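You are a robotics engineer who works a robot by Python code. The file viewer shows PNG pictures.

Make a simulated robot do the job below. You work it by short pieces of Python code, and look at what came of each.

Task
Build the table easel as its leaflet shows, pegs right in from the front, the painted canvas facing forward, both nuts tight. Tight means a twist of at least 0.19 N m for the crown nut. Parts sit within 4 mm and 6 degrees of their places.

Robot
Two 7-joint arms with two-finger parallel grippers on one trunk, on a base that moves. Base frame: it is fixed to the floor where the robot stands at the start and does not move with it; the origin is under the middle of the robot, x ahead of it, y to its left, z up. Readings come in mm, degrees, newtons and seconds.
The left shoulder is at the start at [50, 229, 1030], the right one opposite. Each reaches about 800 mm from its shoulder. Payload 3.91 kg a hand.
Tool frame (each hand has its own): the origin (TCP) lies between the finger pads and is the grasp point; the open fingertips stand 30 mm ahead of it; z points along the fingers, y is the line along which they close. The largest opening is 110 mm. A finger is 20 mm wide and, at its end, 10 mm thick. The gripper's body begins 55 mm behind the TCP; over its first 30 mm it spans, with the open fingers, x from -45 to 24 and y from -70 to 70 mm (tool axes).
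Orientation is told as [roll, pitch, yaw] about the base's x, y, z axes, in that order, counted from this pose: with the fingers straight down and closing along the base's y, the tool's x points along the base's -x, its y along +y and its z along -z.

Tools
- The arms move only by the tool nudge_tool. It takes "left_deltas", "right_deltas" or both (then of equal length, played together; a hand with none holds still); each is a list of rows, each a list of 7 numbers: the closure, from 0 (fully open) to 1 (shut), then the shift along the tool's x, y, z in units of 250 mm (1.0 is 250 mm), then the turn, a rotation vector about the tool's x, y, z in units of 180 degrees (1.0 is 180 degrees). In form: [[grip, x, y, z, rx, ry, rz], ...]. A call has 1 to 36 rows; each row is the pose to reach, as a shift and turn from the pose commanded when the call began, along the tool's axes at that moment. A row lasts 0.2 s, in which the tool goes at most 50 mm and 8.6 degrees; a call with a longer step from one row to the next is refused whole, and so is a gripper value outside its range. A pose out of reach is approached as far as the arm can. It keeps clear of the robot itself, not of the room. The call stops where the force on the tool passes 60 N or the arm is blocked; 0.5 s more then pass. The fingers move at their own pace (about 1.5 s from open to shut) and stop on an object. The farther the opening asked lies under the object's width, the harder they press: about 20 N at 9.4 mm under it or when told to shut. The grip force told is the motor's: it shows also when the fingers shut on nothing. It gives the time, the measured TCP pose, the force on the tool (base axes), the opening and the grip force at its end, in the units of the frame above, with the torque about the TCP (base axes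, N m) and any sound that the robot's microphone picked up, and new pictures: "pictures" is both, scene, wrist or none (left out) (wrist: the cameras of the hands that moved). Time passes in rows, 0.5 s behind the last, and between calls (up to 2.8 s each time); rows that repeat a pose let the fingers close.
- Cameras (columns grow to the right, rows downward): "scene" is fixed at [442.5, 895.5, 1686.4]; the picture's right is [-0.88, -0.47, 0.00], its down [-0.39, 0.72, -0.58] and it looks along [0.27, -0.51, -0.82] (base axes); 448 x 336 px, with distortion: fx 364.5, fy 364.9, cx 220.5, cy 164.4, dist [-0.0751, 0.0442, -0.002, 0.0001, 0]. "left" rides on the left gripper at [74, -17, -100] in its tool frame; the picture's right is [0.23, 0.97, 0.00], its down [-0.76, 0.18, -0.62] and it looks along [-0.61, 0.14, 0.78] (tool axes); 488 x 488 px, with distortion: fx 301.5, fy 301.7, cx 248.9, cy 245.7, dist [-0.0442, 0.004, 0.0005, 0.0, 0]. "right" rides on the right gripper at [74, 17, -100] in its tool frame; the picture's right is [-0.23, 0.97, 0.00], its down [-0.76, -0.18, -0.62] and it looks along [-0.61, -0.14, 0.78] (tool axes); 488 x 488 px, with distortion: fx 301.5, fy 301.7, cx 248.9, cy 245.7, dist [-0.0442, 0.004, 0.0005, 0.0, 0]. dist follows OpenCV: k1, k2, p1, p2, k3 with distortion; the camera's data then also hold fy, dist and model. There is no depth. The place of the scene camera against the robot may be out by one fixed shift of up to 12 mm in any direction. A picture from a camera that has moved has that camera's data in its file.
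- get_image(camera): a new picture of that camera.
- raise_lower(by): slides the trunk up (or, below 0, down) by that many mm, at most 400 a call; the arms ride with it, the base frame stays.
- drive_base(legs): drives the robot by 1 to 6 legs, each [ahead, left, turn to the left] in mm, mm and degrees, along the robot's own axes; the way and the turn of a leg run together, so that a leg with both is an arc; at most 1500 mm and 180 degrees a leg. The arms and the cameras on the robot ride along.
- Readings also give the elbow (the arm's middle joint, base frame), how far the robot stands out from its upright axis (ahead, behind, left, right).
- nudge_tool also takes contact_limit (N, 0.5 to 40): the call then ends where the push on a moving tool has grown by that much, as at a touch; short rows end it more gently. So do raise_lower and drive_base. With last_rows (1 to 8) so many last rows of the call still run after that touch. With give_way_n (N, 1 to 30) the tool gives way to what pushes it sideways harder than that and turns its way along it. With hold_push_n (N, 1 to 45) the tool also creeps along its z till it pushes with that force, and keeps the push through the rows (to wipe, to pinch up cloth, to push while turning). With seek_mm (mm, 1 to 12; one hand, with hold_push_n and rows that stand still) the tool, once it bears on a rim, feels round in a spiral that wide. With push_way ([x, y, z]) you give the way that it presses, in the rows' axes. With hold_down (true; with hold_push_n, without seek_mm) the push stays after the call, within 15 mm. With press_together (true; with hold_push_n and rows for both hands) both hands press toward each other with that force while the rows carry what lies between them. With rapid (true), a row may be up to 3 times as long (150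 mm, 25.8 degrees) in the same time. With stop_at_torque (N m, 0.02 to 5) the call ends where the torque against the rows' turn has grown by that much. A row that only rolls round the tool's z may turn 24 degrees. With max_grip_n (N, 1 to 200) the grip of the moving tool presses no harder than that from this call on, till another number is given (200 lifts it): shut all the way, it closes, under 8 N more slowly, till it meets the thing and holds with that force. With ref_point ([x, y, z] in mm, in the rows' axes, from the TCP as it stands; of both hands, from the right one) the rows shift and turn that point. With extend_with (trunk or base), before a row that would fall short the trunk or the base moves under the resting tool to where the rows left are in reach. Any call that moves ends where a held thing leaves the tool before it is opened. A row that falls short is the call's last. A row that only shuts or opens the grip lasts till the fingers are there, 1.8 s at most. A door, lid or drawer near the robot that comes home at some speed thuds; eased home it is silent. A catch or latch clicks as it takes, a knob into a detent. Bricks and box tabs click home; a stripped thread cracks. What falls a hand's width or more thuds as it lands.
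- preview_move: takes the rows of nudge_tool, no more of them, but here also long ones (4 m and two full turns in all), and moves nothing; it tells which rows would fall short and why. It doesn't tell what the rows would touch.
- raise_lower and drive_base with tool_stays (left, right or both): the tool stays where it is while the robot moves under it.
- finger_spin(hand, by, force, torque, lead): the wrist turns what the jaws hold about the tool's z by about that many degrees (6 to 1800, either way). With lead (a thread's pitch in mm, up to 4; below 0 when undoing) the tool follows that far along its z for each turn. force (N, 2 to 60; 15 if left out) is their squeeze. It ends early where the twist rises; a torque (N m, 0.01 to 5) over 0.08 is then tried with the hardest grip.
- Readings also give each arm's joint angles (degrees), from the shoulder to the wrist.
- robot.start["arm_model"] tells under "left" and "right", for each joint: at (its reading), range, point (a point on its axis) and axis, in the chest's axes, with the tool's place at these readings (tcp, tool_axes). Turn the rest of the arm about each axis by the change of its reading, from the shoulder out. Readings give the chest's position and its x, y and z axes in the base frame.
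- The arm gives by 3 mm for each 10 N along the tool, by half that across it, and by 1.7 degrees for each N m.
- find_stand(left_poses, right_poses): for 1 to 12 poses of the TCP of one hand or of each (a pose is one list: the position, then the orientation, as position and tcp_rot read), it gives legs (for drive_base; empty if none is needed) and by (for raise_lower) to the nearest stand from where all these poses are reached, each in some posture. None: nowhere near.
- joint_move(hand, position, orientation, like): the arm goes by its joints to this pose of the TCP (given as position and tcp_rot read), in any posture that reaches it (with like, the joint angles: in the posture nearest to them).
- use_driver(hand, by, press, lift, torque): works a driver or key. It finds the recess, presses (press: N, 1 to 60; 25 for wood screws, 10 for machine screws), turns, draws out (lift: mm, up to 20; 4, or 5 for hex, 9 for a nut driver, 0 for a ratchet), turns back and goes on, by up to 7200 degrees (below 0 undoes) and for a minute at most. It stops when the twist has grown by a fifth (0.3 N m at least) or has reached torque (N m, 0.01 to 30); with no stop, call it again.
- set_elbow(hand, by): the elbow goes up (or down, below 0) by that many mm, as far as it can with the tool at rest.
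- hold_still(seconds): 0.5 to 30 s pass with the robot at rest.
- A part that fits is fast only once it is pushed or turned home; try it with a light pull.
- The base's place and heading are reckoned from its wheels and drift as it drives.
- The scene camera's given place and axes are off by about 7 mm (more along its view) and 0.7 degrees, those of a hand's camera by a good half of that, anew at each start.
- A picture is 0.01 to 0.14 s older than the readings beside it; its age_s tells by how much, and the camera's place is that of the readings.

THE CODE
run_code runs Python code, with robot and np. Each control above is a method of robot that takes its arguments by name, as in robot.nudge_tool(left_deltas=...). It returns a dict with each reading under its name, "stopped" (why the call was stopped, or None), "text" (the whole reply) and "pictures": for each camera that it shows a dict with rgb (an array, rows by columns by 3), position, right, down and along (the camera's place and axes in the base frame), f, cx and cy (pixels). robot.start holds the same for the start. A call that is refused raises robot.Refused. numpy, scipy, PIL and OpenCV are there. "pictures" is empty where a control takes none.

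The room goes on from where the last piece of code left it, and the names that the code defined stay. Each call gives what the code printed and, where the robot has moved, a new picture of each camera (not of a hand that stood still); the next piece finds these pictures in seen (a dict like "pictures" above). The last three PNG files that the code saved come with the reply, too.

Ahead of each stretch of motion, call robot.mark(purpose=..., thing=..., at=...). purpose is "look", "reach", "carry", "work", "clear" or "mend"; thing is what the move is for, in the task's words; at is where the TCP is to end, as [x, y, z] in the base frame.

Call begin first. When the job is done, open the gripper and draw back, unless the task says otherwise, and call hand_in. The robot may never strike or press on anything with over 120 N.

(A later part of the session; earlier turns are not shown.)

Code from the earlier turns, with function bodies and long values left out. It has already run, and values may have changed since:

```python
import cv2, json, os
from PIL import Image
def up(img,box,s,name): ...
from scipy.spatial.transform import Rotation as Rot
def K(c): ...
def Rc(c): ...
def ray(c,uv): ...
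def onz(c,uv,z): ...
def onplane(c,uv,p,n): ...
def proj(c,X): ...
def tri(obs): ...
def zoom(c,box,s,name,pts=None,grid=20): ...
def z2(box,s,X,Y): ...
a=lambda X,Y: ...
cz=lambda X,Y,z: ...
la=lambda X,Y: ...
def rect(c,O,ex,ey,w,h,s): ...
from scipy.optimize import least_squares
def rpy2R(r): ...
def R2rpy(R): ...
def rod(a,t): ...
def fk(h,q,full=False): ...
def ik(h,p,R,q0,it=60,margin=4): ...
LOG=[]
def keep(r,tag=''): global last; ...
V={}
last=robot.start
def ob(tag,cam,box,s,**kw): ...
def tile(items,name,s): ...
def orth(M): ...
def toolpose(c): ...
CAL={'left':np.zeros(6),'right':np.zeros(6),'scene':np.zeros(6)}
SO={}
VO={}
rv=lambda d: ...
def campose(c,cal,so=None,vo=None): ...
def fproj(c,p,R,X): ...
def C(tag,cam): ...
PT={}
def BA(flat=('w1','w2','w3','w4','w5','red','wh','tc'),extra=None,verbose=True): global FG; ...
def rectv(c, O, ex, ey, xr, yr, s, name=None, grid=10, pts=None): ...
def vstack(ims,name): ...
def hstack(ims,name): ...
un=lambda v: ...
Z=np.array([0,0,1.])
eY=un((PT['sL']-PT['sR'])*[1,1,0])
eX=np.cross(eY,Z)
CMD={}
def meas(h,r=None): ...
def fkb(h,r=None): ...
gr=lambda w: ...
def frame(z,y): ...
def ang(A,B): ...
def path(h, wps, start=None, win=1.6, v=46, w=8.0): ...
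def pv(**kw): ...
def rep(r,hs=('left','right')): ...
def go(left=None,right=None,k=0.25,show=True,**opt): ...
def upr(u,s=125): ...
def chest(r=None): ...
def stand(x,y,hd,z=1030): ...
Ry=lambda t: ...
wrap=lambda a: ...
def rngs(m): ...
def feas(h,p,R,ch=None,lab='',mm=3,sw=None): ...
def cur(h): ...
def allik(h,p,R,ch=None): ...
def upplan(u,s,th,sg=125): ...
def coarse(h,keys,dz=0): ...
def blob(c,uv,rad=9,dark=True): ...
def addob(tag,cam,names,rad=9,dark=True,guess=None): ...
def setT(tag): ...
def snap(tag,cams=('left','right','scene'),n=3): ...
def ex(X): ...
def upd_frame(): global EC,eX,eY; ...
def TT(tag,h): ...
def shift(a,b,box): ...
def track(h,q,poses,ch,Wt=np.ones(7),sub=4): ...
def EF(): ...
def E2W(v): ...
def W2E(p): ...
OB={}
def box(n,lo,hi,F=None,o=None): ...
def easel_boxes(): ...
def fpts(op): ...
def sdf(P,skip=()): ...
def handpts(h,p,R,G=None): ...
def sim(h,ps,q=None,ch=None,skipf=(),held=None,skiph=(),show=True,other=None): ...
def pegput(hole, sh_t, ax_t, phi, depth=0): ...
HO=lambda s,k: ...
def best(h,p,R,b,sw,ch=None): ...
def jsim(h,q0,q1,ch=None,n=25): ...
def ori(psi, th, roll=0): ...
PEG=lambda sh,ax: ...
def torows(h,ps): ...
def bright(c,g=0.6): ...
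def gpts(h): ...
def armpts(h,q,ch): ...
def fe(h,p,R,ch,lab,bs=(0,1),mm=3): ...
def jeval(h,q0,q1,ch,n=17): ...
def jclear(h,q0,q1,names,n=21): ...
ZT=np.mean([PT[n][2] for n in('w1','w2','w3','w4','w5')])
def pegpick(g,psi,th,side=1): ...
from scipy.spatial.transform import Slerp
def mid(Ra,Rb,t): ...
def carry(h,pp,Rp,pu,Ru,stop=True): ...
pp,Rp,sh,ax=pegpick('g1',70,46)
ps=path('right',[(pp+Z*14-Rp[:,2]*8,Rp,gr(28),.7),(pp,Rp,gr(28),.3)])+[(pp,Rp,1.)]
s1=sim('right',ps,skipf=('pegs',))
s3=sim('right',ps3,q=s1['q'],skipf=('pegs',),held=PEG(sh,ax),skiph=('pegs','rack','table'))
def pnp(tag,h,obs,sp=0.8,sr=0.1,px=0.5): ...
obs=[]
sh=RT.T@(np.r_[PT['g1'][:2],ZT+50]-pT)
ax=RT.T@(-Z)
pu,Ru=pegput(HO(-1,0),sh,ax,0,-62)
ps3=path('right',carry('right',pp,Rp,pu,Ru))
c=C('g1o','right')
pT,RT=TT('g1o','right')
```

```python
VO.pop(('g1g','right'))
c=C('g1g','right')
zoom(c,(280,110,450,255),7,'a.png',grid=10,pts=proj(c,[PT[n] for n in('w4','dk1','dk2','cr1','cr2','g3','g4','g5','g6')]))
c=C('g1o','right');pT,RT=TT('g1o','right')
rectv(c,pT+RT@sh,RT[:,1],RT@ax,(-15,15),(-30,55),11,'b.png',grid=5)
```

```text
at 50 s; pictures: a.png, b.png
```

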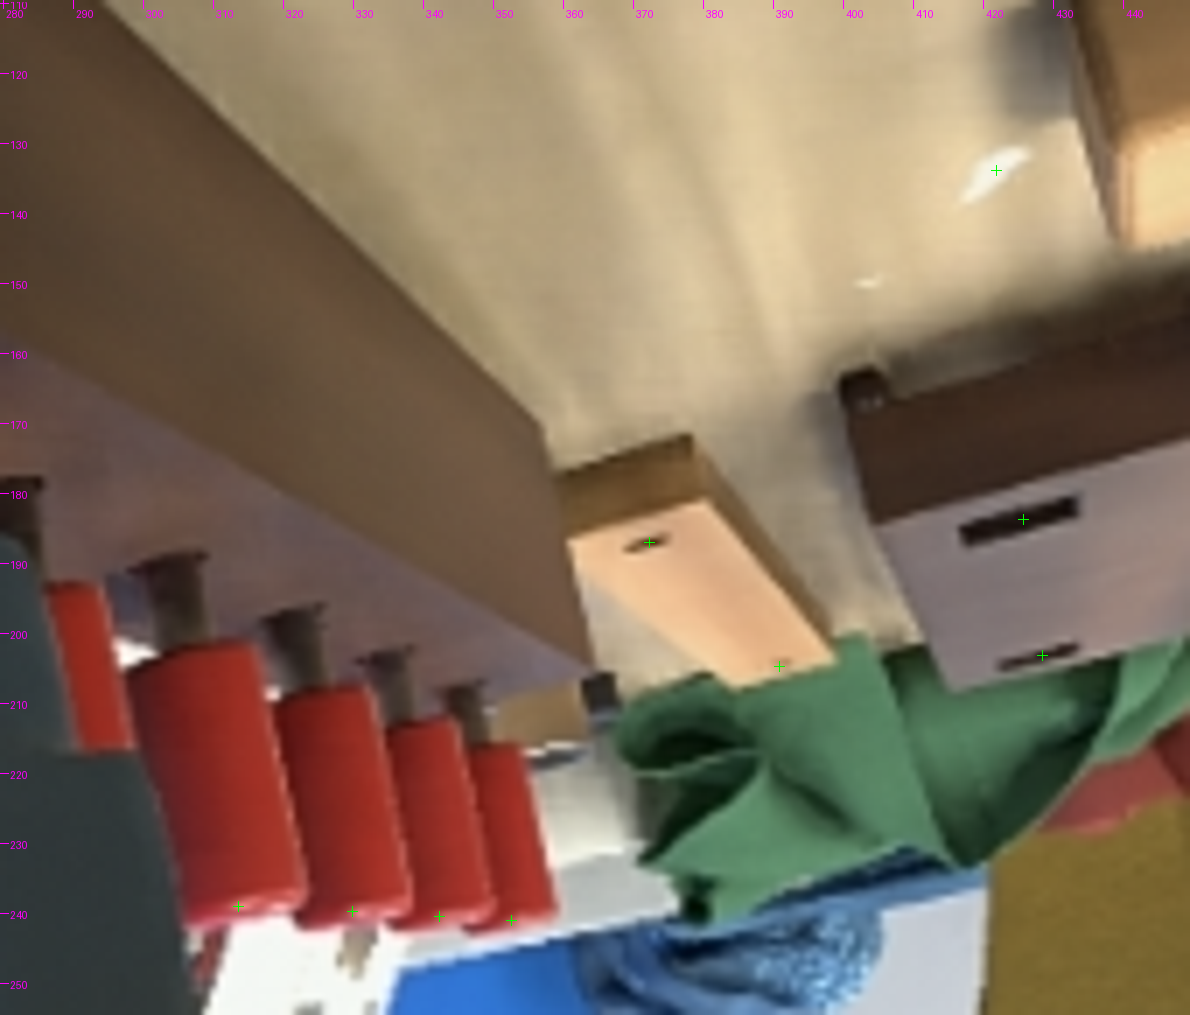

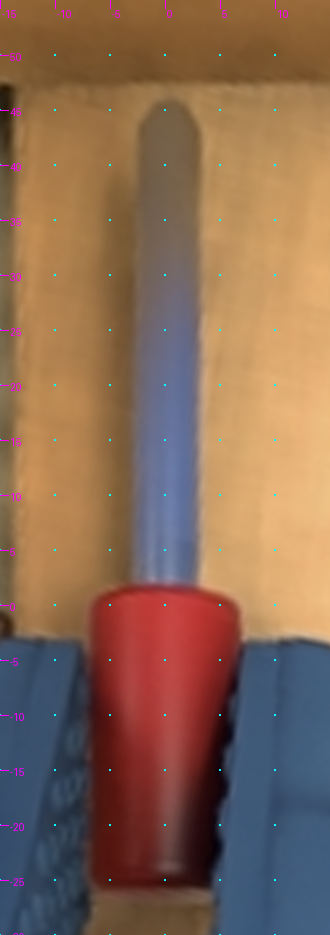

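```python
zz=lambda X,Y:z2((280,110),7,X,Y)
pnp('g1g','right',[(PT['nut1'],(74,130.6)),(PT['w5'],(328,79)),(PT['w4'],zz(993,172)),(PT['dk1'],zz(1020,521)),(PT['dk2'],zz(1038,658)),(PT['cr1'],zz(646,543)),(PT['cr2'],zz(780,664))])
pT,RT=TT('g1g','right');sh=RT.T@(np.r_[PT['g1'][:2],ZT+50]-pT);ax=RT.T@(-Z);print(sh,ax.round(3).tolist());sh[1]=0.1;ax[1]=0.006;ax=un(ax)
c=C('g1o','right');b=blob(c,proj(c,HO(-1,0))[0],10);hole=onplane(c,b,HO(-1,0),eX);print('hole',W2E(hole))
pT,RT=TT('g1o','right');print('tip',W2E(pT+RT@(sh+46*ax)),'axis',(EF().T@RT@ax).round(3).tolist(),'cmd',CMD['right'][0],pT)
CMD['right']=(pT+(CMD['right'][0]-pT)*.3,orth(RT*2+CMD['right'][1]))
pu,Ru=pegput(hole,sh,ax,0,0)
ps=[(pu+eX*d,Ru,1) for d in(-58,-54,-50,-47,-44,-41,-37,-32,-27,-22,-17,-12,-8,-5,-2,0,2)]
r=go(right=ps,contact_limit=4)
v=snap('g1i',('right',));pT,RT=TT('g1i','right');print('shoulder',W2E(pT+RT@sh))
c=C('g1i','right');zoom(c,(130,40,340,280),4,'a.png',pts=proj(c,[hole]+[pT+RT@(sh+ax*t) for t in(0,46)]))
```

```text
pnp [0.23, 0.16, -0.46, 0.06, 0.01, 0.1] res [0.2, -0.2, -0.9, 0.1, 0.4, 0.1, 0.3, -0.1, 0.3, -0.3, 0.3, 0.0, -0.4, 0.4]
[11.3  1.2 32.7] [0.721, -0.001, 0.693]
hole [-22.  -90.2  39.7]
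tip [-37.4 -91.4  40.5] axis [1.0, -0.009, -0.007] cmd [613.6 124.  816.6] [614.5 123.6 816.5]
t 51.8 stopped: stopped in row 6 (right hand): the force on the tool changed by as much as was asked; the commanded pose now lies on the row's line, as far along as the tool got
right p [628.5 125.4 815.2] rpy [   0.4   44.  -174.4] | -cmd [-48.9  -4.6   0. ] [0.06, -0.13, -0.21] fk-cmd [-49.7  -4.4  -0.2] 
   F [-0.2, -0.6, -0.4] T [-0.02, 0.01, 0.06] open 12.8 gf 20.3 q [58.2, 32.5, -113.2, 121.5, 0.9, -85.9, -71.5] elb [561.0, -161.3, 1048.9]
   right joints allow a turn about the tool's z of: [250.0, -130.0]
   chest position: [256.0, 192.9, 1197.5]
   stopped in row 6 (right hand): the force on the tool changed by as much as was asked; the commanded pose now lies on the row's line, as far along as the tool got
shoulder [-69.4 -90.3  39.5]
at 52 s; pictures: scene, right, a.png
```

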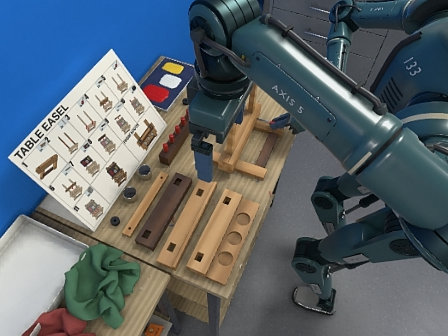

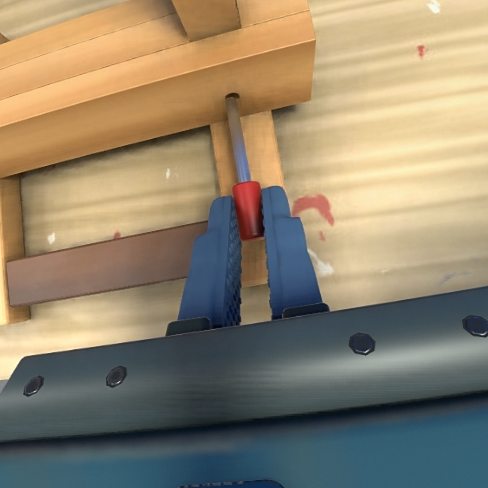

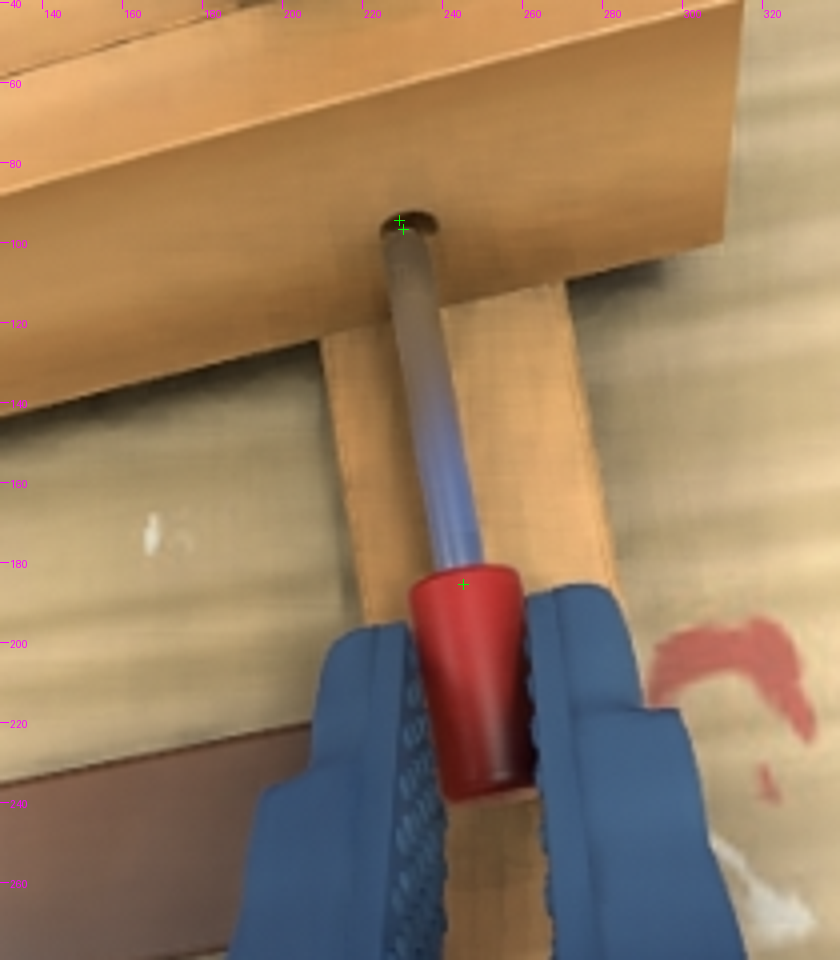

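```python
ims=[]
for t in('s1','u2o','u2i','u2j','u1i','u1j','g1h','g1g'):
    c=C(t,'right');d=PT['g1']-c['position'];d[2]=0;d=un(d);print(t,np.degrees(np.arctan2(d[1],d[0])).round())
    ims.append(rectv(c,PT['g1'],np.cross(d,Z),Z,(-10,10),(-45,8),9,grid=5))
hstack(ims,'a.png')
c=C('g1i','right');M=[E2W(e) for e in((-22,-130,65),(-22,-130,20),(-22,-107,20),(-22,-73,20),(-8,-101,65),(-8,-79,65),(-22,-90,40))]
zoom(c,(170,0,330,140),7,'b.png',grid=10,pts=proj(c,M))
```

```text
s1 -7.0
u2o -20.0
u2i -19.0
u2j -19.0
u1i 11.0
u1j 11.0
g1h 64.0
g1g 64.0
at 52 s; pictures: a.png, b.png
```

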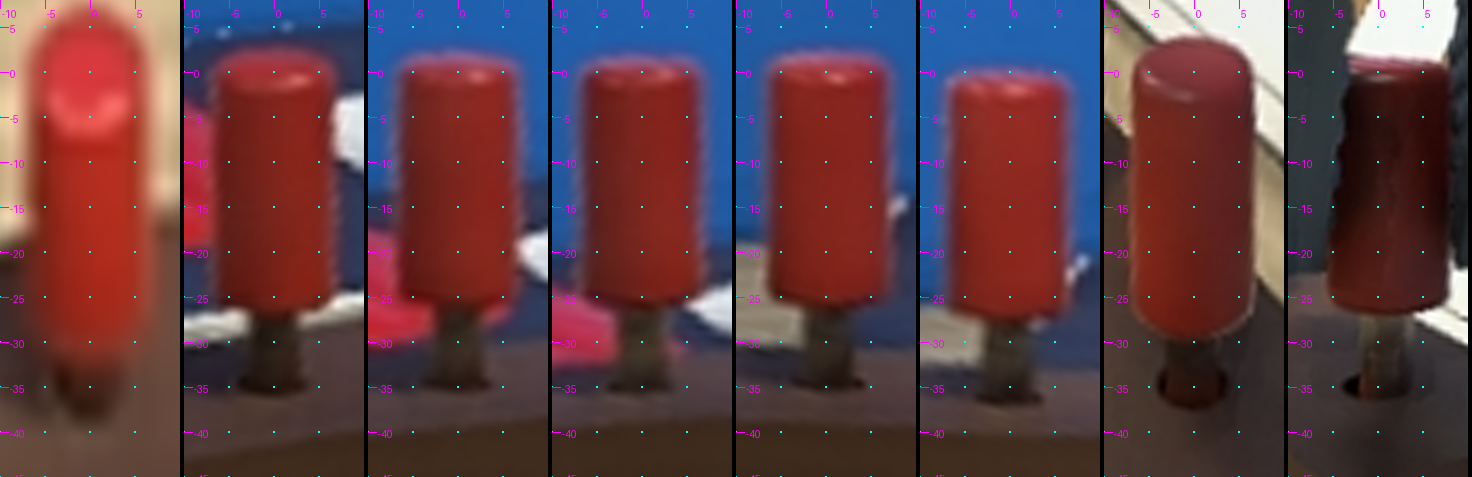

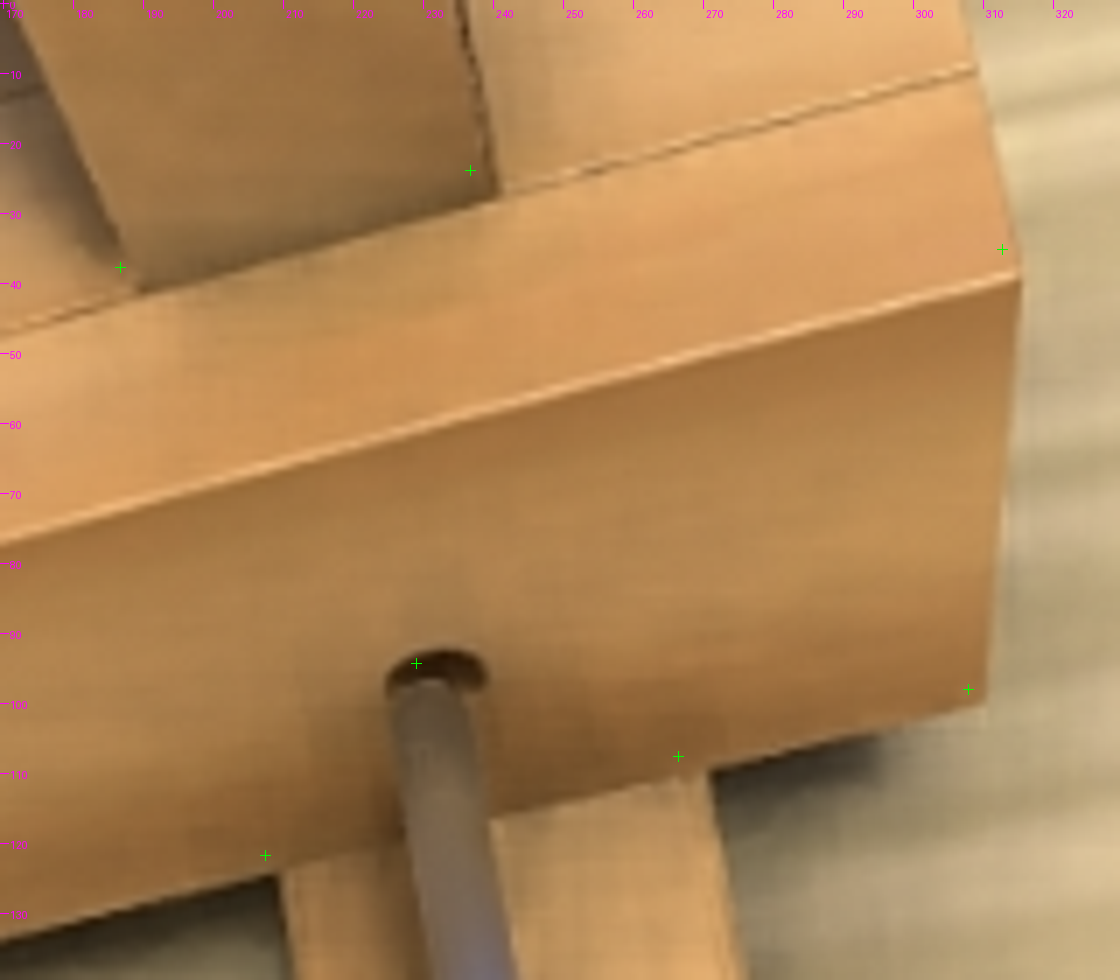

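```python
zz=lambda X,Y:z2((170,0),7,X,Y)
U=[zz(1022,274),zz(986,703),zz(708,771),zz(277,875),zz(497,196),zz(141,293),zz(436,682)]
M[2]=E2W((-22,-107.5,20));M[3]=E2W((-22,-72.5,20))
pnp('g1i','right',list(zip(M,U)),sp=2,sr=.15,px=.3)
pT,RT=TT('g1i','right');print('tip',W2E(pT+RT@(sh+46*ax)),'shoulder',W2E(pT+RT@sh),(EF().T@RT@ax).round(3).tolist())
c=C('g1i','right');print(proj(c,pT+RT@(sh+46*ax)))
```

```text
pnp [1.13, 1.28, 0.98, 0.14, 0.06, -0.08] res [0.2, -0.0, -0.0, 0.3, -0.8, 0.1, 0.2, -0.2, -0.6, -0.2, 0.4, -0.1, 0.1, 0.1]
tip [-22.1 -89.3  40.6] shoulder [-68.1 -89.2  40.4] [1.0, -0.003, 0.002]
[[230.3  97. ]]
at 52 s; pictures: none, as the robot has not moved
```

```python
print(LOG[-1]['text'][-300:])
CMD['right']=TT('g1i','right');p,R=CMD['right']
p2=p-eY*.6-Z*.5
r=go(right=[(p2+eX*d,R,1) for d in(0,1,2,3,4,5,5,5,5)],contact_limit=9)
print(r['text'])
v=snap('g1j',('right',))
c=C('g1j','right');zoom(c,(170,10,330,150),7,'b.png',grid=10,pts=proj(c,M))
```

```text
, 541.0, 447.0]
chest position: [256.0, 192.9, 1197.5]
chest axes: [[0.9968, 0.0801, 0.0001], [-0.0801, 0.9968, 0.0], [-0.0001, 0.0, 1.0]]
stopped in row 6 (right hand): the force on the tool changed by as much as was asked; the commanded pose now lies on the row's line, as far along as the tool got
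t 53.7 stopped: None
right p [632.1 125.9 815.3] rpy [   0.5   44.1 -174.1] | -cmd [-2.3 -0.6 -0. ] [-0.25, -0.12, 0.18] fk-cmd [-2.9 -0.9 -0.2] 
   F [-2.8, 0.1, 2.0] T [0.03, -0.12, -0.02] open 12.8 gf 20.3 q [58.5, 32.5, -113.0, 121.0, 1.3, -85.4, -71.9] elb [564.5, -163.6, 1049.5]
   right joints allow a turn about the tool's z of: [250.0, -130.0]
   chest position: [255.7, 192.9, 1197.5]
t: 53.7
left_position: [599.1, 596.1, 1267.1]
left_tcp_rot: [-0.1, 0.0, 4.7]
left_ft_force: [-0.8, -1.0, 0.1]
left_mean force: [0.29, -0.12, 0.14]
left_wrist_torque: [-0.01, 0.0, 0.0]
left_opening: 110.0
left_gripper_force: 0.0
left_joint angles: [-9.0, 127.4, 29.0, 95.6, 129.2, -100.6, 22.3]
left_elbow: [316.3, 666.4, 1390.0]
right_position: [632.1, 125.9, 815.3]
right_tcp_rot: [0.5, 44.1, -174.1]
right_ft_force: [-2.8, 0.1, 2.0]
right_mean force: [-3.56, -0.51, 2.32]
right_wrist_torque: [0.03, -0.12, -0.02]
right_opening: 12.8
right_gripper_force: 20.3
right_joint angles: [58.5, 32.5, -113.0, 121.0, 1.3, -85.4, -71.9]
right_elbow: [564.5, -163.6, 1049.5]
right joints allow a turn about the tool's z of: [250.0, -130.0]
trunk travel left (down, up): [-418.0, 85.0]
robot x, y, heading: [251.5, 189.5, 4.5]
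stands out: [419.0, 295.0, 541.0, 447.0]
chest position: [255.7, 192.9, 1197.5]
chest axes: [[0.9968, 0.0801, 0.0005], [-0.0801, 0.9968, 0.0], [-0.0005, 0.0, 1.0]]
at 54 s; pictures: scene, right, b.png
```

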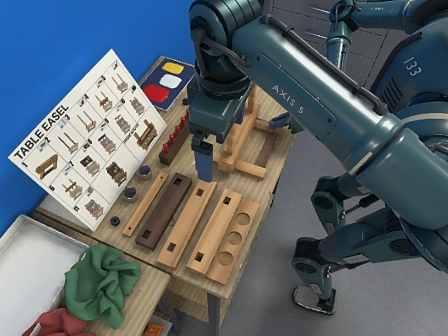

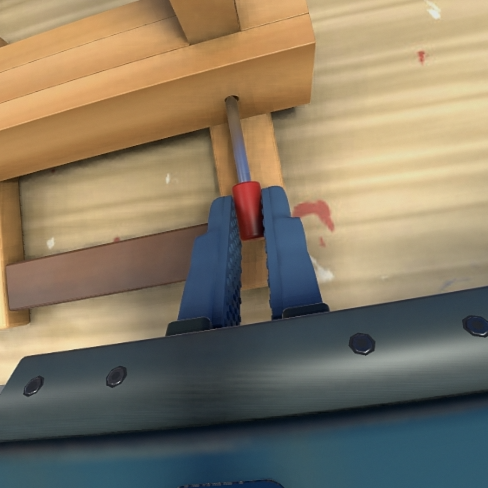

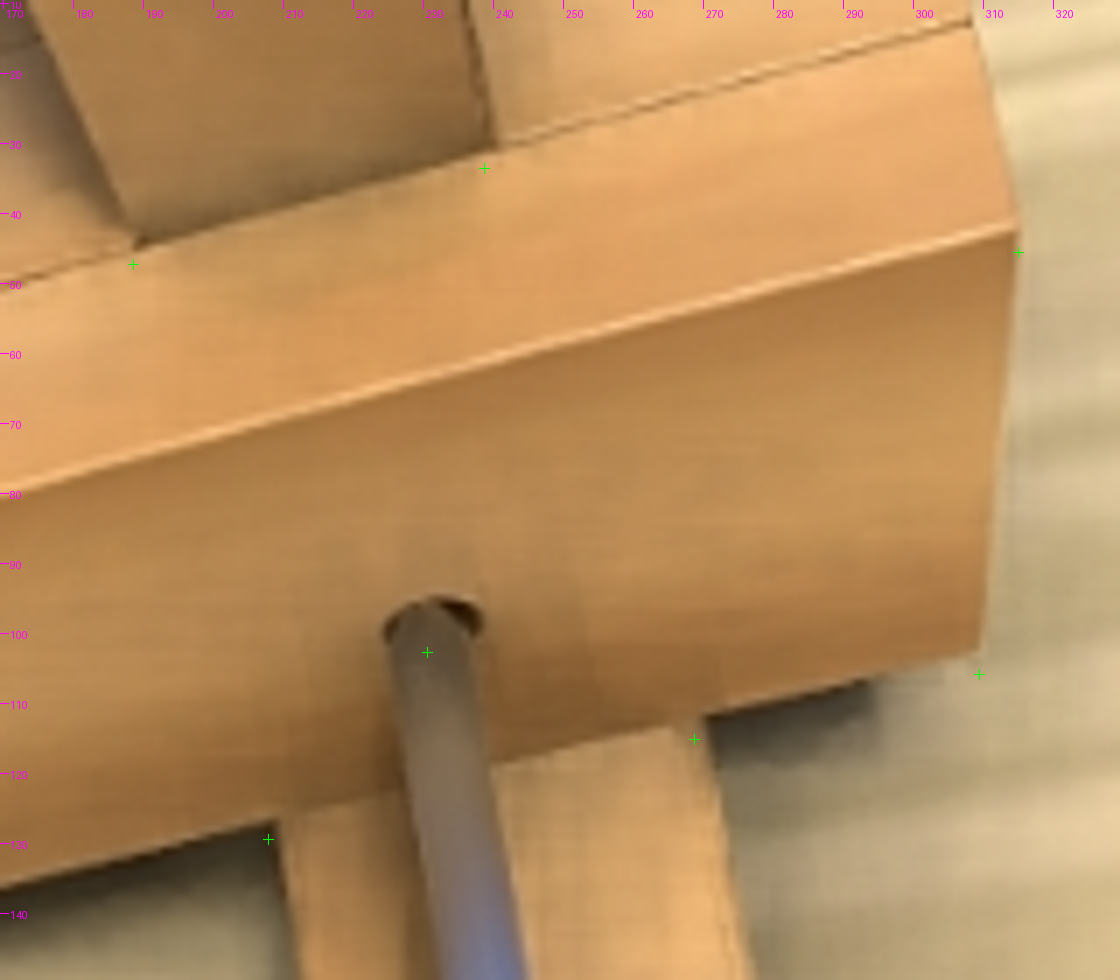

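```python
CMD['right']=(p2+eX*5,R)
p3=p2+Z*1.6-eY*.2
r=go(right=[(p3+eX*d,R,1) for d in(3,3,5,7,9,11,13,13,13,13)],contact_limit=9,k=0)
print(r['right_mean force'])
v=snap('g1k',('right',))
c=C('g1k','right');zoom(c,(170,20,330,200),5,'b.png',grid=10,pts=proj(c,M))
```

```text
t 55.9 stopped: None
right p [641.6 126.5 817.6] rpy [   0.4   43.9 -174.1] | -cmd [-0.8 -0.5  0.7] [-0.19, 0.09, 0.25] fk-cmd [-1.  -1.8 -0.6] 
   F [0.1, -0.5, -0.9] T [0.0, 0.01, 0.05] open 12.8 gf 19.7 q [59.3, 32.8, -112.2, 120.1, 2.7, -84.0, -72.7] elb [566.9, -165.7, 1052.9]
   right joints allow a turn about the tool's z of: [260.0, -130.0]
   chest position: [256.1, 192.9, 1197.5]
[-0.19, 0.0, -0.37]
at 56 s; pictures: scene, right, b.png
```

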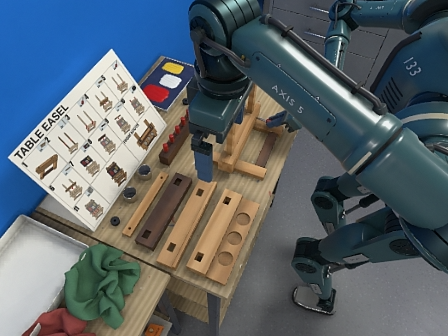

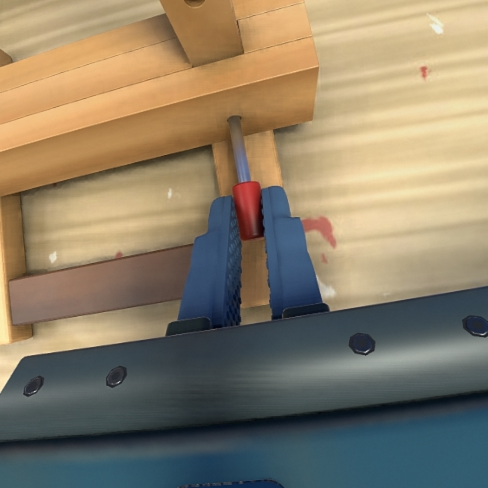

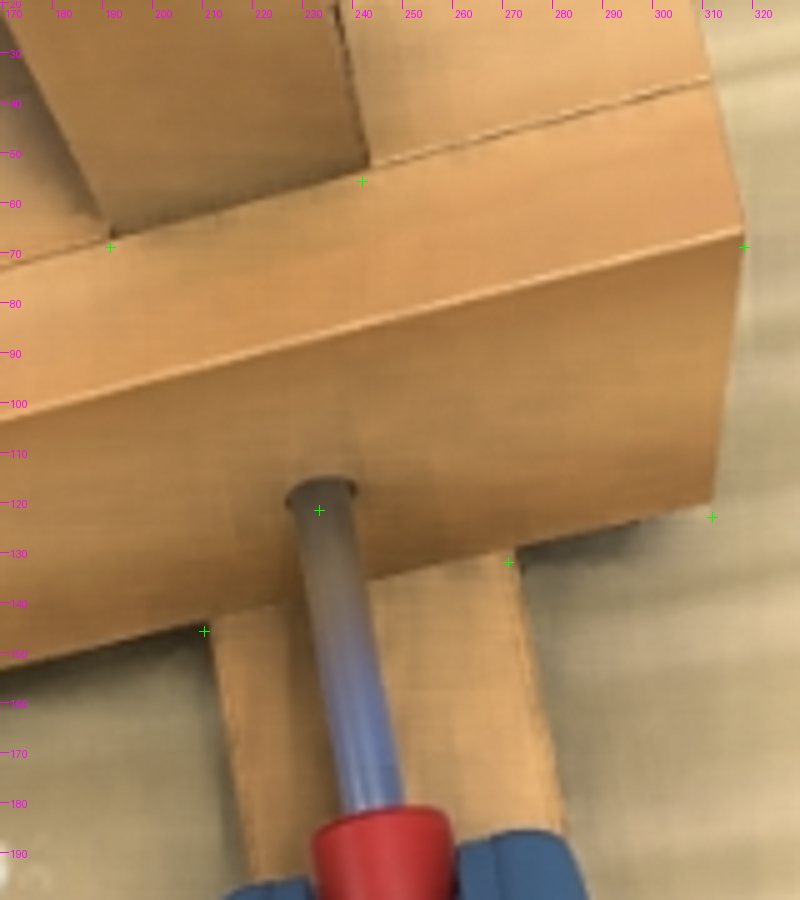

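```python
def along(tag,h,uv,sh,ax):
    c=C(tag,h);pT,RT=TT(tag,h);o,d=ray(c,uv);a=RT@ax;s=pT+RT@sh
    t,_=np.linalg.lstsq(np.c_[a,-d],o-s,rcond=None)[0];return t
rem=along('g1k','right',(234,118.6),sh,ax);print(rem)
p,R=CMD['right']
r=go(right=[(p+eX*d,R,1) for d in list(np.arange(4,rem-3,4.5))+[rem-2,rem,rem+1.5,rem+1.5,rem+1.5]],contact_limit=5,k=0)
print(r.get('right_mean force'))
v=snap('g1l',('right',))
c=C('g1l','right');zoom(c,(150,60,350,260),5,'b.png',grid=10,pts=proj(c,M))
```

```text
34.373770611075656
t 58.5 stopped: None
right p [676.1 130.  816.6] rpy [   0.5   43.8 -174.1] | -cmd [-2.  -0.3 -0.3] [-0.28, 0.18, 0.18] fk-cmd [-1.9 -0.9 -1.1] 
   F [-0.9, 0.0, -0.9] T [-0.01, 0.0, -0.02] open 12.8 gf 20.3 q [61.3, 32.3, -110.1, 115.0, 6.1, -78.9, -75.1] elb [568.9, -158.7, 1060.5]
   right joints allow a turn about the tool's z of: [260.0, -130.0]
   chest position: [256.1, 192.9, 1197.5]
[-0.78, -0.33, -0.39]
at 59 s; pictures: scene, right, b.png
```

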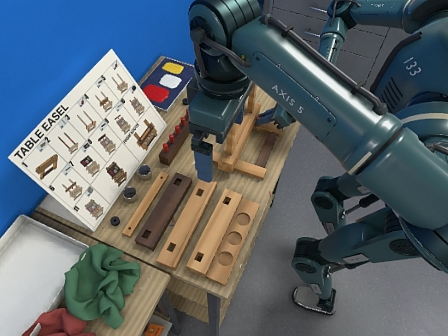

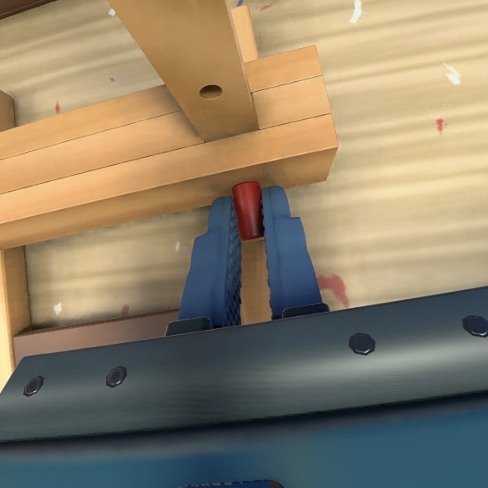

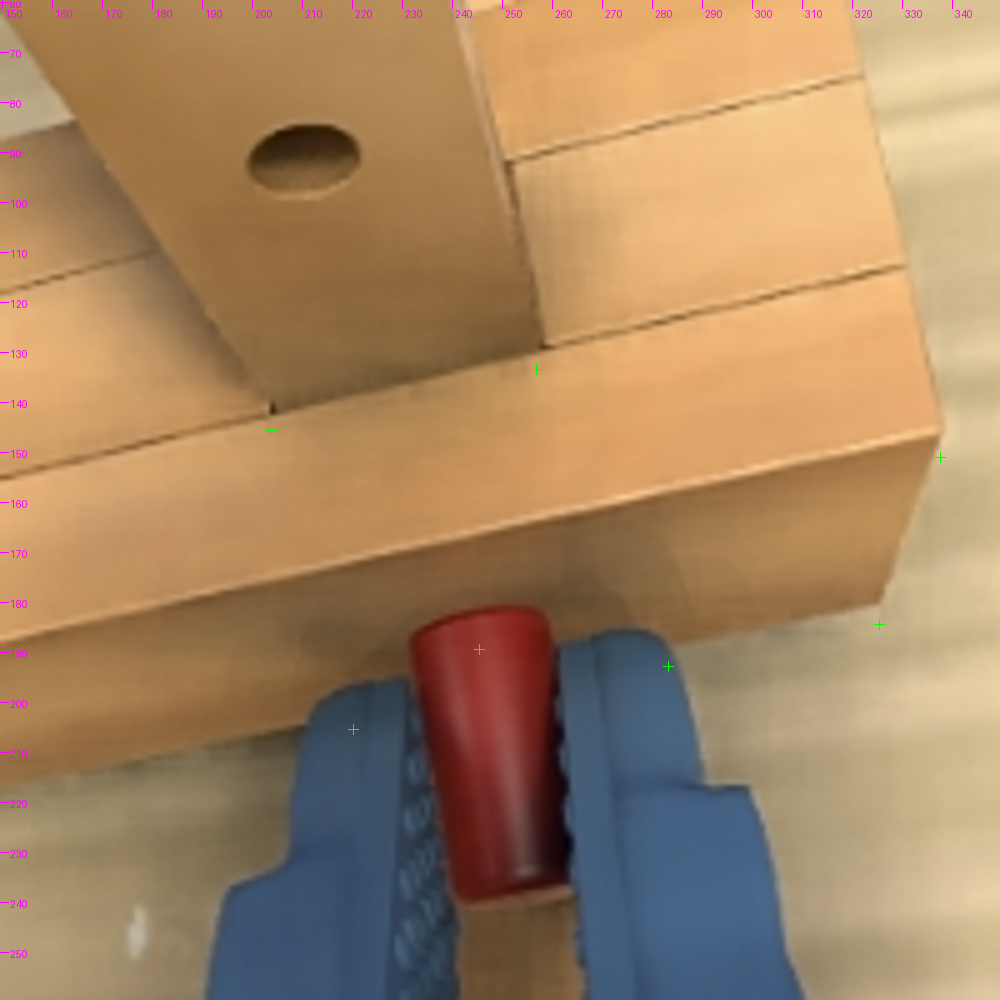

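```python
zz=lambda X,Y:z2((150,60),5,X,Y)
def efit(tag,h,obs,sp=2.5,sr=.15,px=.3):
    # camera against the easel; returns where the easel seems shifted
    VO.pop((tag,h),None);pnp(tag,h,[(E2W(e),u) for e,u in obs],sp,sr,px);print('  easel seems shifted by',-EF().T@VO[(tag,h)][:3])
efit('g1l','right',[((-22,-130,65),zz(942,427)),((-22,-130,20),zz(881,601)),((-8.3,-101.3,65),zz(543,347)),((-8.3,-78.7,65),zz(272,413)),((8.3,-101.3,65),zz(508,161)),((-8.3,-130,65),zz(905,266)),((8.3,-130,65),zz(862,76)),((-8,-90,95),zz(304,161))])
pT,RT=TT('g1l','right');print('shoulder',W2E(pT+RT@sh))
def back(h,p,R,pre,Rp,g=gr(28)):
    s=-1 if h=='right' else 1;z=W2E(pre)[2]+35;e=W2E(p)
    return [(p-eX*25+Z*20,R,g,.6),(E2W([-85,s*170,max(z-10,e[2]+30)]),mid(R,Rp,.2)),(E2W([30,s*225,z+15]),mid(R,Rp,.55)),(E2W([135,s*(150 if s<0 else 215),z+5]),mid(R,Rp,.88)),(pre+Z*8-Rp[:,2]*8,Rp),(pre,Rp,None,.4)]
pp2,Rp2,_,_=pegpick('g2',72,46);pre2=pp2+Z*28-Rp2[:,2]*12
p,R=CMD['right']
psr=path('right',back('right',p,R,pre2,Rp2),start=(p,R,gr(28)));sr=sim('right',psr)
pp6,Rp6,_,_=pegpick('g6',-58,46);pre6=pp6+Z*28-Rp6[:,2]*12
psl=path('left',[(pre6+Z*110-Rp6[:,2]*90,mid(CMD['left'][1],Rp6,.8),gr(28)),(pre6+Z*15-Rp6[:,2]*15,Rp6),(pre6,Rp6,None,.4)],v=35,w=6);sl=sim('left',psl)
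pu,Ru=pegput(HO(1,0),sh,ax,0,-58)
psl2=path('left',[(pp6,Rp6)]+carry('left',pp6,Rp6,pu,Ru)+[(pu+eX*58,)],start=(pre6,Rp6,1));sl2=sim('left',psl2,q=sl['q'],skipf=('pegs','beam'))
for x,e in sl['tr'][::3]+sl2['tr'][::3]: print(x.round(),end='')
pv(left=psl+psl2)
```

```text
pnp [-2.19, 0.46, 0.44, 0.12, -0.03, -0.19] res [-0.2, 0.7, -0.0, 0.5, 0.0, 0.2, 0.1, -0.3, 0.0, -0.4, -0.1, -0.1, -0.1, -0.5, 0.2, 0.1]
  easel seems shifted by [ 2.1 -0.7 -0.4]
shoulder [-22.6 -89.8  41.4]
right 22 rows err 0.0 margin 10 (j4 row 4) arm (59.9, 'upR', 12, 21) hand (45.3, 'upR', 0, 8) fing (6.5, 'beam', 28, 0) held None qend [64, 16, -75, 50, 103, -45, -53]
left 19 rows err 463.3 margin 2 (j1 row 12) arm (151.6, 'upL', 14, 17) hand (84.4, 'bars', 112, 18) fing (14.4, 'pegs', 18, 18) held None qend [-64, 145, -14, 66, 162, -9, -170]
left 25 rows err 578.5 margin 2 (j2 row 0) arm (147.3, 'upL', 14, 13) hand (42.1, 'upL', 112, 24) fing (7.1, 'footL', 1, 22) held None qend [-64, 145, 29, 133, -157, 48, 127]
[-10. 127.  29.  96. 129. -99.  21.][-22. 126.  34.  99. 126. -80.  12.][-38. 128.  40.  96. 126. -61.  -1.][-58. 133.  49.  86. 130. -47. -22.][-64. 144.  36.  79. 162. -31. -58.][-64. 145.  31.  89. 162. -16. -62.][ -64.  145.  -14.   66.  162.   -9. -170.][-47. 145.  25.  77. 162. -91. -91.][ 22. 145.  22. 142. 162.  15.  29.][ -61.  145.   21.  101.  -94.   -2. -170.][ -59.  145.   17.  107.  -94.   -2. -170.][ -56.  143.   24.  117. -116.   22.  146.][ -63.  145.   30.  131. -145.   46.  155.][ -64.  145.   29.  141. -157.   57.  144.][ -64.  145.   29.  141. -157.   55.  130.][ -64.  145.   29.  133. -157.   48.  127.]44 rows: left hand would fall short: row 12, 13, 14, 15, 16, 17, 18, 19, 20, 21, 22, 30, 31, 32, 33, 34, 35, 36 (row 12: joint 1, 2, 5 at its end (1 is at the shoulder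); short by 69.0 mm and 6.0 degrees; another posture of the arm reaches the last pose; with extend_with the robot looks for a place from which the rows are in reach)
at 59 s; pictures: scene
```

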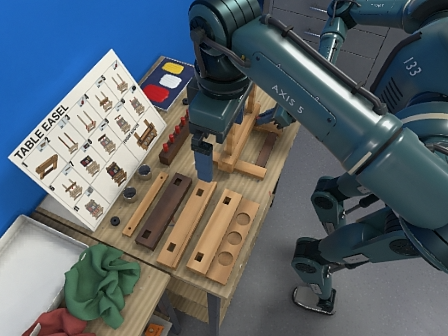

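```python
pre6j=pp6+Z*45-Rp6[:,2]*30
q0=last['left_joint angles']
for sw in(65,80):
    q1=best('left',pre6j,Rp6,1,sw);print(q1,jeval('left',q0,q1,chest()),jclear('left',q0,q1,('upR','upL','beam')),jclear('left',q0,q1,[k for k in OB if k not in('upR','upL','beam')]))
    psl2=path('left',[(pp6,Rp6)]+carry('left',pp6,Rp6,pu,Ru)+[(pu+eX*58,)],start=(pre6j,Rp6,1));sl2=sim('left',psl2,q=q1,skipf=('pegs','beam'))
```

```text
[ 56.8  33.5 -57.1  61.5  95.7 -55.8 -53.9] (45.4, np.float64(226.17418684857722), np.float64(736.7303336289262), np.float64(1.7821709656777784)) [276. 321. 358. 384. 391. 376. 340. 280. 213. 159. 109.] [447. 422. 387. 341. 287. 226. 165. 121.  94.  84.  45.]
left 26 rows err 0.0 margin 8 (j4 row 18) arm (143.0, 'upL', 14, 25) hand (42.1, 'upL', 112, 25) fing (7.1, 'footL', 1, 23) held None qend [53, 31, -101, 114, 4, -82, -80]
[ 65.2  36.6 -74.9  61.5 109.9 -48.2 -56.1] (45.4, np.float64(217.37561765247858), np.float64(719.9524341062722), np.float64(1.198415864360868)) [276. 320. 355. 378. 380. 361. 322. 262. 198. 152. 109.] [447. 420. 381. 333. 276. 214. 157. 118.  94.  84.  45.]
left 26 rows err 0.0 margin 8 (j4 row 18) arm (139.3, 'upL', 14, 25) hand (42.1, 'upL', 112, 25) fing (7.1, 'footL', 1, 23) held None qend [66, 28, -115, 114, 9, -81, -68]
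at 59 s; pictures: none, as the robot has not moved
```

```python
for e in((120,300,260),(100,340,300),(60,340,300),(130,260,200)):
  for psi,th in((-40,40),(-30,25)):
    pm=E2W(e);Rm_=ori(psi,th);q1=best('left',pm,Rm_,1,75);print(e,psi,th,q1,np.round(jeval('left',q0,q1,chest())))
```

```text
(120, 300, 260) -40 40 [ 64.6  58.4 -59.5  86.7  91.6 -60.3 -23.8] [169. 169. 521.   1.]
(120, 300, 260) -30 25 [ 72.7  52.7 -65.2  84.4  81.2 -74.8  -6.3] [159. 186. 557.   7.]
(100, 340, 300) -40 40 [ 67.2  64.8 -57.5  88.2  97.3 -65.  -27. ] [204. 151. 455.   1.]
(100, 340, 300) -30 25 [ 76.4  59.2 -64.3  86.5  86.2 -78.8  -9.6] [190. 170. 494.   7.]
(60, 340, 300) -40 40 [ 57.1  70.6 -47.7  98.3  96.3 -65.  -23.6] [202. 130. 398.   0.]
(60, 340, 300) -30 25 [ 70.9  65.3 -58.9  97.1  86.1 -79.5  -5.7] [183. 153. 442.   2.]
(130, 260, 200) -40 40 [ 59.3  52.2 -61.1  84.7  85.  -53.9 -21.3] [134. 189. 598.   0.]
(130, 260, 200) -30 25 [ 66.9  46.7 -66.3  82.2  75.  -69.1  -3.1] [130. 204. 630.   4.]
at 59 s; pictures: none, as the robot has not moved
```

```python
p,R=CMD['right'];p=p-eX*1.5
robot.mark(purpose='clear',thing='first peg',at=p.tolist())
r=go(right=[(p,R,gr(28))],show=False)
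pm=E2W((120,300,260));Rm_=ori(-40,40);q1=best('left',pm,Rm_,1,75)
robot.mark(purpose='reach',thing='next two pegs',at=pp6.tolist())
r=keep(robot.joint_move(hand='left',position=pm.tolist(),orientation=R2rpy(Rm_).tolist(),like=q1.tolist()));CMD['left']=(pm,Rm_);rep(r,('left',))
v=snap('Lm')
psr=path('right',back('right',p,R,pre2,Rp2));sr=sim('right',psr)
psl=path('left',[(pre6+Z*25-Rp6[:,2]*20,Rp6,gr(28),.5),(pre6,Rp6,None,.3)]);sl=sim('left',psl)
q=pv(left=psl,right=psr)
if 'every row' in q['text']:
    r=go(left=psl,right=psr);v=snap('g26h')
    hs=[]
    for h in('left','right'):
        c=C('g26h',h);zoom(c,(130,40,370,260),3.3,'_t.png',pts=proj(c,[PT[n] for n in('g2','g3','g4','g5','g6')]));hs.append(Image.open('_t.png').copy())
    hstack(hs,'a.png');os.remove('_t.png')
```

```text
t 62.3 stopped: None
left p [ 811.4  533.6 1018.3] rpy [  0.3 -40.3 -40.3] | -cmd [-0.9 -0.4 -1.4] [-0.02, -0.38, -0.11] fk-cmd [-0.7 -0.8 -1.2] 
   F [0.5, 0.0, 0.3] T [0.0, -0.02, -0.01] open 110.0 gf 0.0 q [62.7, 58.0, -57.0, 87.0, 90.5, -60.9, -23.9] elb [430.4, 691.9, 1126.2]
   chest position: [256.0, 193.1, 1197.4]
right 22 rows err 0.0 margin 10 (j4 row 4) arm (59.9, 'upR', 12, 21) hand (45.4, 'upR', 0, 8) fing (8.3, 'beam', 28, 0) held None qend [64, 16, -75, 50, 103, -45, -53]
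left 12 rows err 0.0 margin 53 (j2 row 11) arm (174.6, 'upL', 13, 11) hand (84.4, 'bars', 112, 11) fing (14.4, 'pegs', 18, 11) held None qend [56, 30, -59, 56, 97, -53, -58]
22 rows: every row is in reach
t 67.1 stopped: None
left p [874.  405.1 876.4] rpy [  0.2 -45.9 -58.1] | -cmd [-2.1 -2.1 -0.2] [0.16, -0.07, 0.04] fk-cmd [-2.1  0.7  0.1] 
   F [0.0, 0.3, 0.3] T [0.01, 0.0, 0.05] open 27.7 gf 0.0 q [55.2, 29.7, -57.0, 56.4, 95.4, -53.7, -57.5] elb [509.4, 583.0, 1046.7]
right p [892.1 214.4 875.1] rpy [ -0.1 -45.7  72.4] | -cmd [ 0.   0.7 -1.5] [-0.31, 0.03, 0.33] fk-cmd [-0.9  0.9 -1.2] 
   F [0.3, 0.4, 0.2] T [0.02, -0.02, 0.01] open 27.7 gf 0.0 q [64.1, 16.2, -74.8, 49.4, 102.0, -45.6, -53.4] elb [603.1, -73.8, 1072.1]
   left joints allow a turn about the tool's z of: [110.0, -230.0]
   right joints allow a turn about the tool's z of: [230.0, -120.0]
   chest position: [256.0, 194.4, 1198.6]
at 67 s; pictures: scene, right, left, a.png
```

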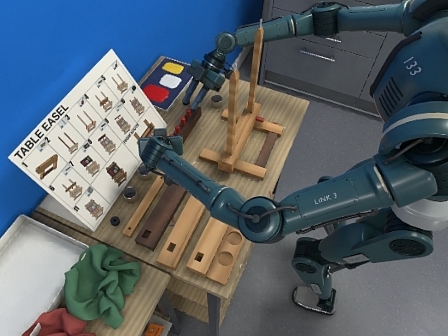

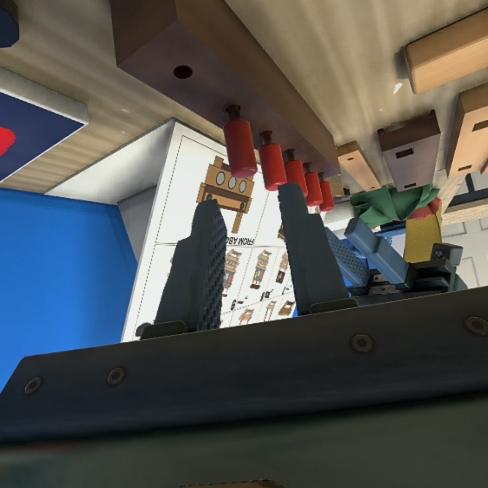

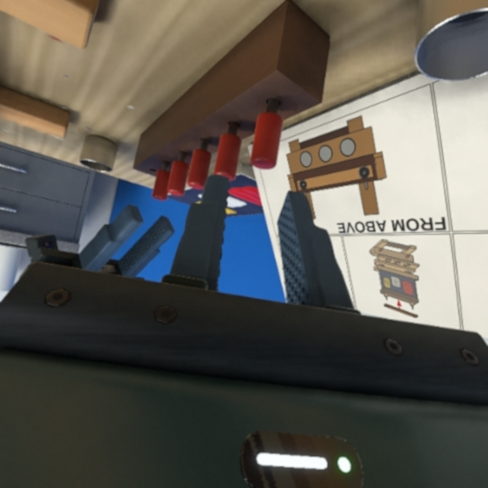

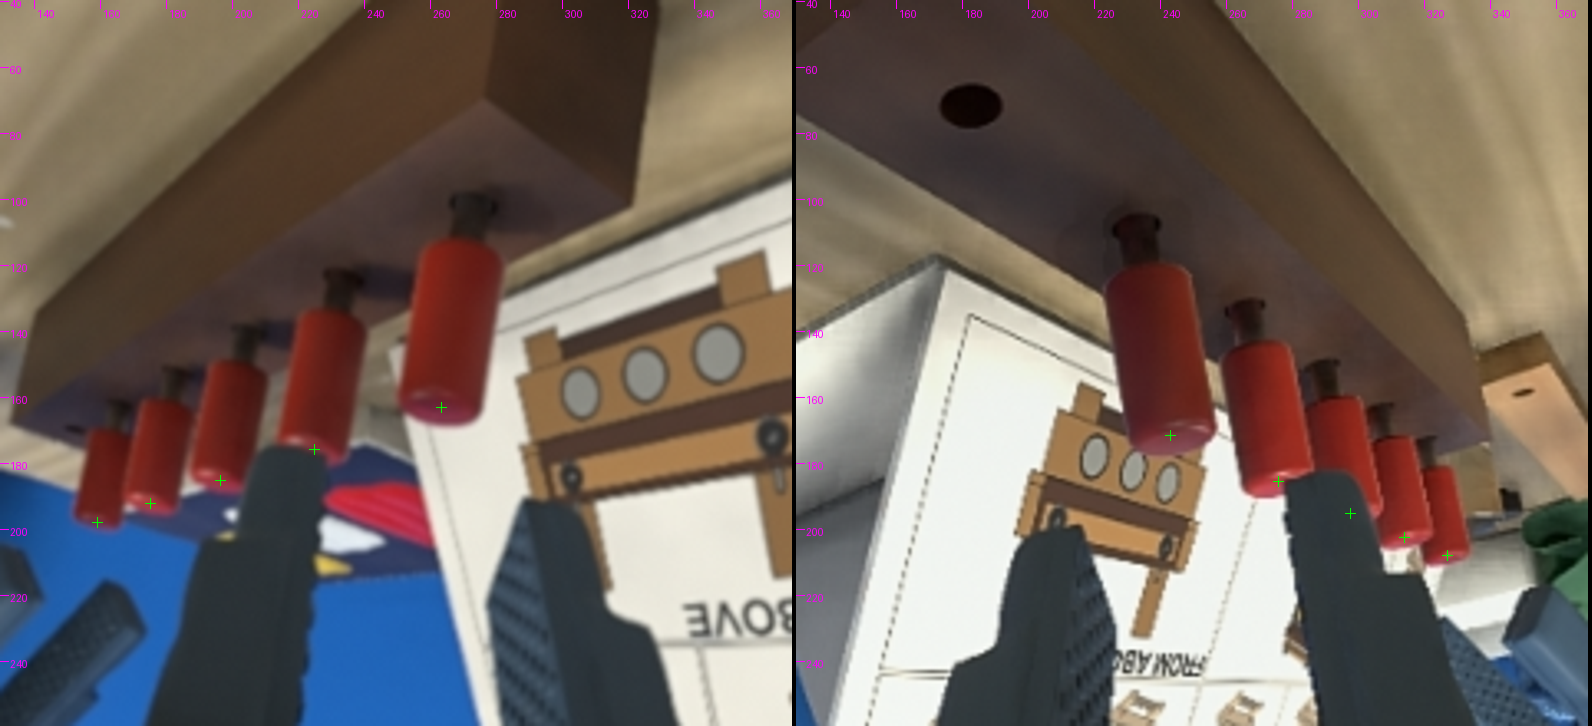

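```python
for h in CMD:
    pT,RT=TT('g26h',h);CMD[h]=((pT+CMD[h][0])/2,orth(RT+CMD[h][1]))
robot.mark(purpose='reach',thing='next two pegs',at=pp6.tolist())
f=lambda h,pp,Rp:path(h,[(pp+Z*12-Rp[:,2]*6,Rp,None,.5),(pp,Rp,None,.25)])
a_,b_=f('left',pp6,Rp6),f('right',pp2,Rp2);n=max(len(a_),len(b_))
a_+=[a_[-1]]*(n-len(a_))+[(pp6,Rp6,1.)];b_+=[b_[-1]]*(n-len(b_))+[(pp2,Rp2,1.)]
r=go(left=a_,right=b_)
v=snap('g26g')
NM=('g2','g3','g4','g5','g6','lfc','lfn','w4','w5','dk1','dk2','cr1','cr2','nut1','nut2','w1')
for h,nm,box_ in(('left','a.png',(40,60,400,280)),('right','b.png',(130,60,470,280))):
    c=C('g26g',h);zoom(c,box_,4,nm,pts=proj(c,[PT[n] for n in NM]))
c=C('Lm','left');zoom(c,(0,0,488,330),3,'c.png',pts=proj(c,[PT[n] for n in NM]))
```

```text
t 68.9 stopped: None
left p [881.3 400.  839.8] rpy [  0.  -46.  -58.1] | -cmd [ 0.6  0.1 -0.4] [0.0, 0.0, -0.1] fk-cmd [0.  1.1 0.2] 
   F [0.7, 0.1, 0.9] T [0.0, 0.0, 0.02] open 12.8 gf 19.7 q [53.9, 24.4, -55.7, 47.1, 96.3, -52.5, -64.7] elb [518.7, 558.3, 1037.8]
right p [895.  220.9 839. ] rpy [  0.4 -46.   71.6] | -cmd [ 0.3 -1.  -1.2] [0.09, 0.26, -0.11] fk-cmd [-1.3  0.7 -1.9] 
   F [0.7, 0.0, -0.6] T [0.0, 0.01, -0.01] open 12.6 gf 20.2 q [61.0, 10.7, -72.1, 39.5, 103.4, -44.8, -61.0] elb [600.9, -48.9, 1056.5]
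   left joints allow a turn about the tool's z of: [100.0, -240.0]
   right joints allow a turn about the tool's z of: [240.0, -110.0]
   chest position: [256.0, 194.4, 1198.6]
at 69 s; pictures: scene, right, left, a.png, b.png, c.png
```

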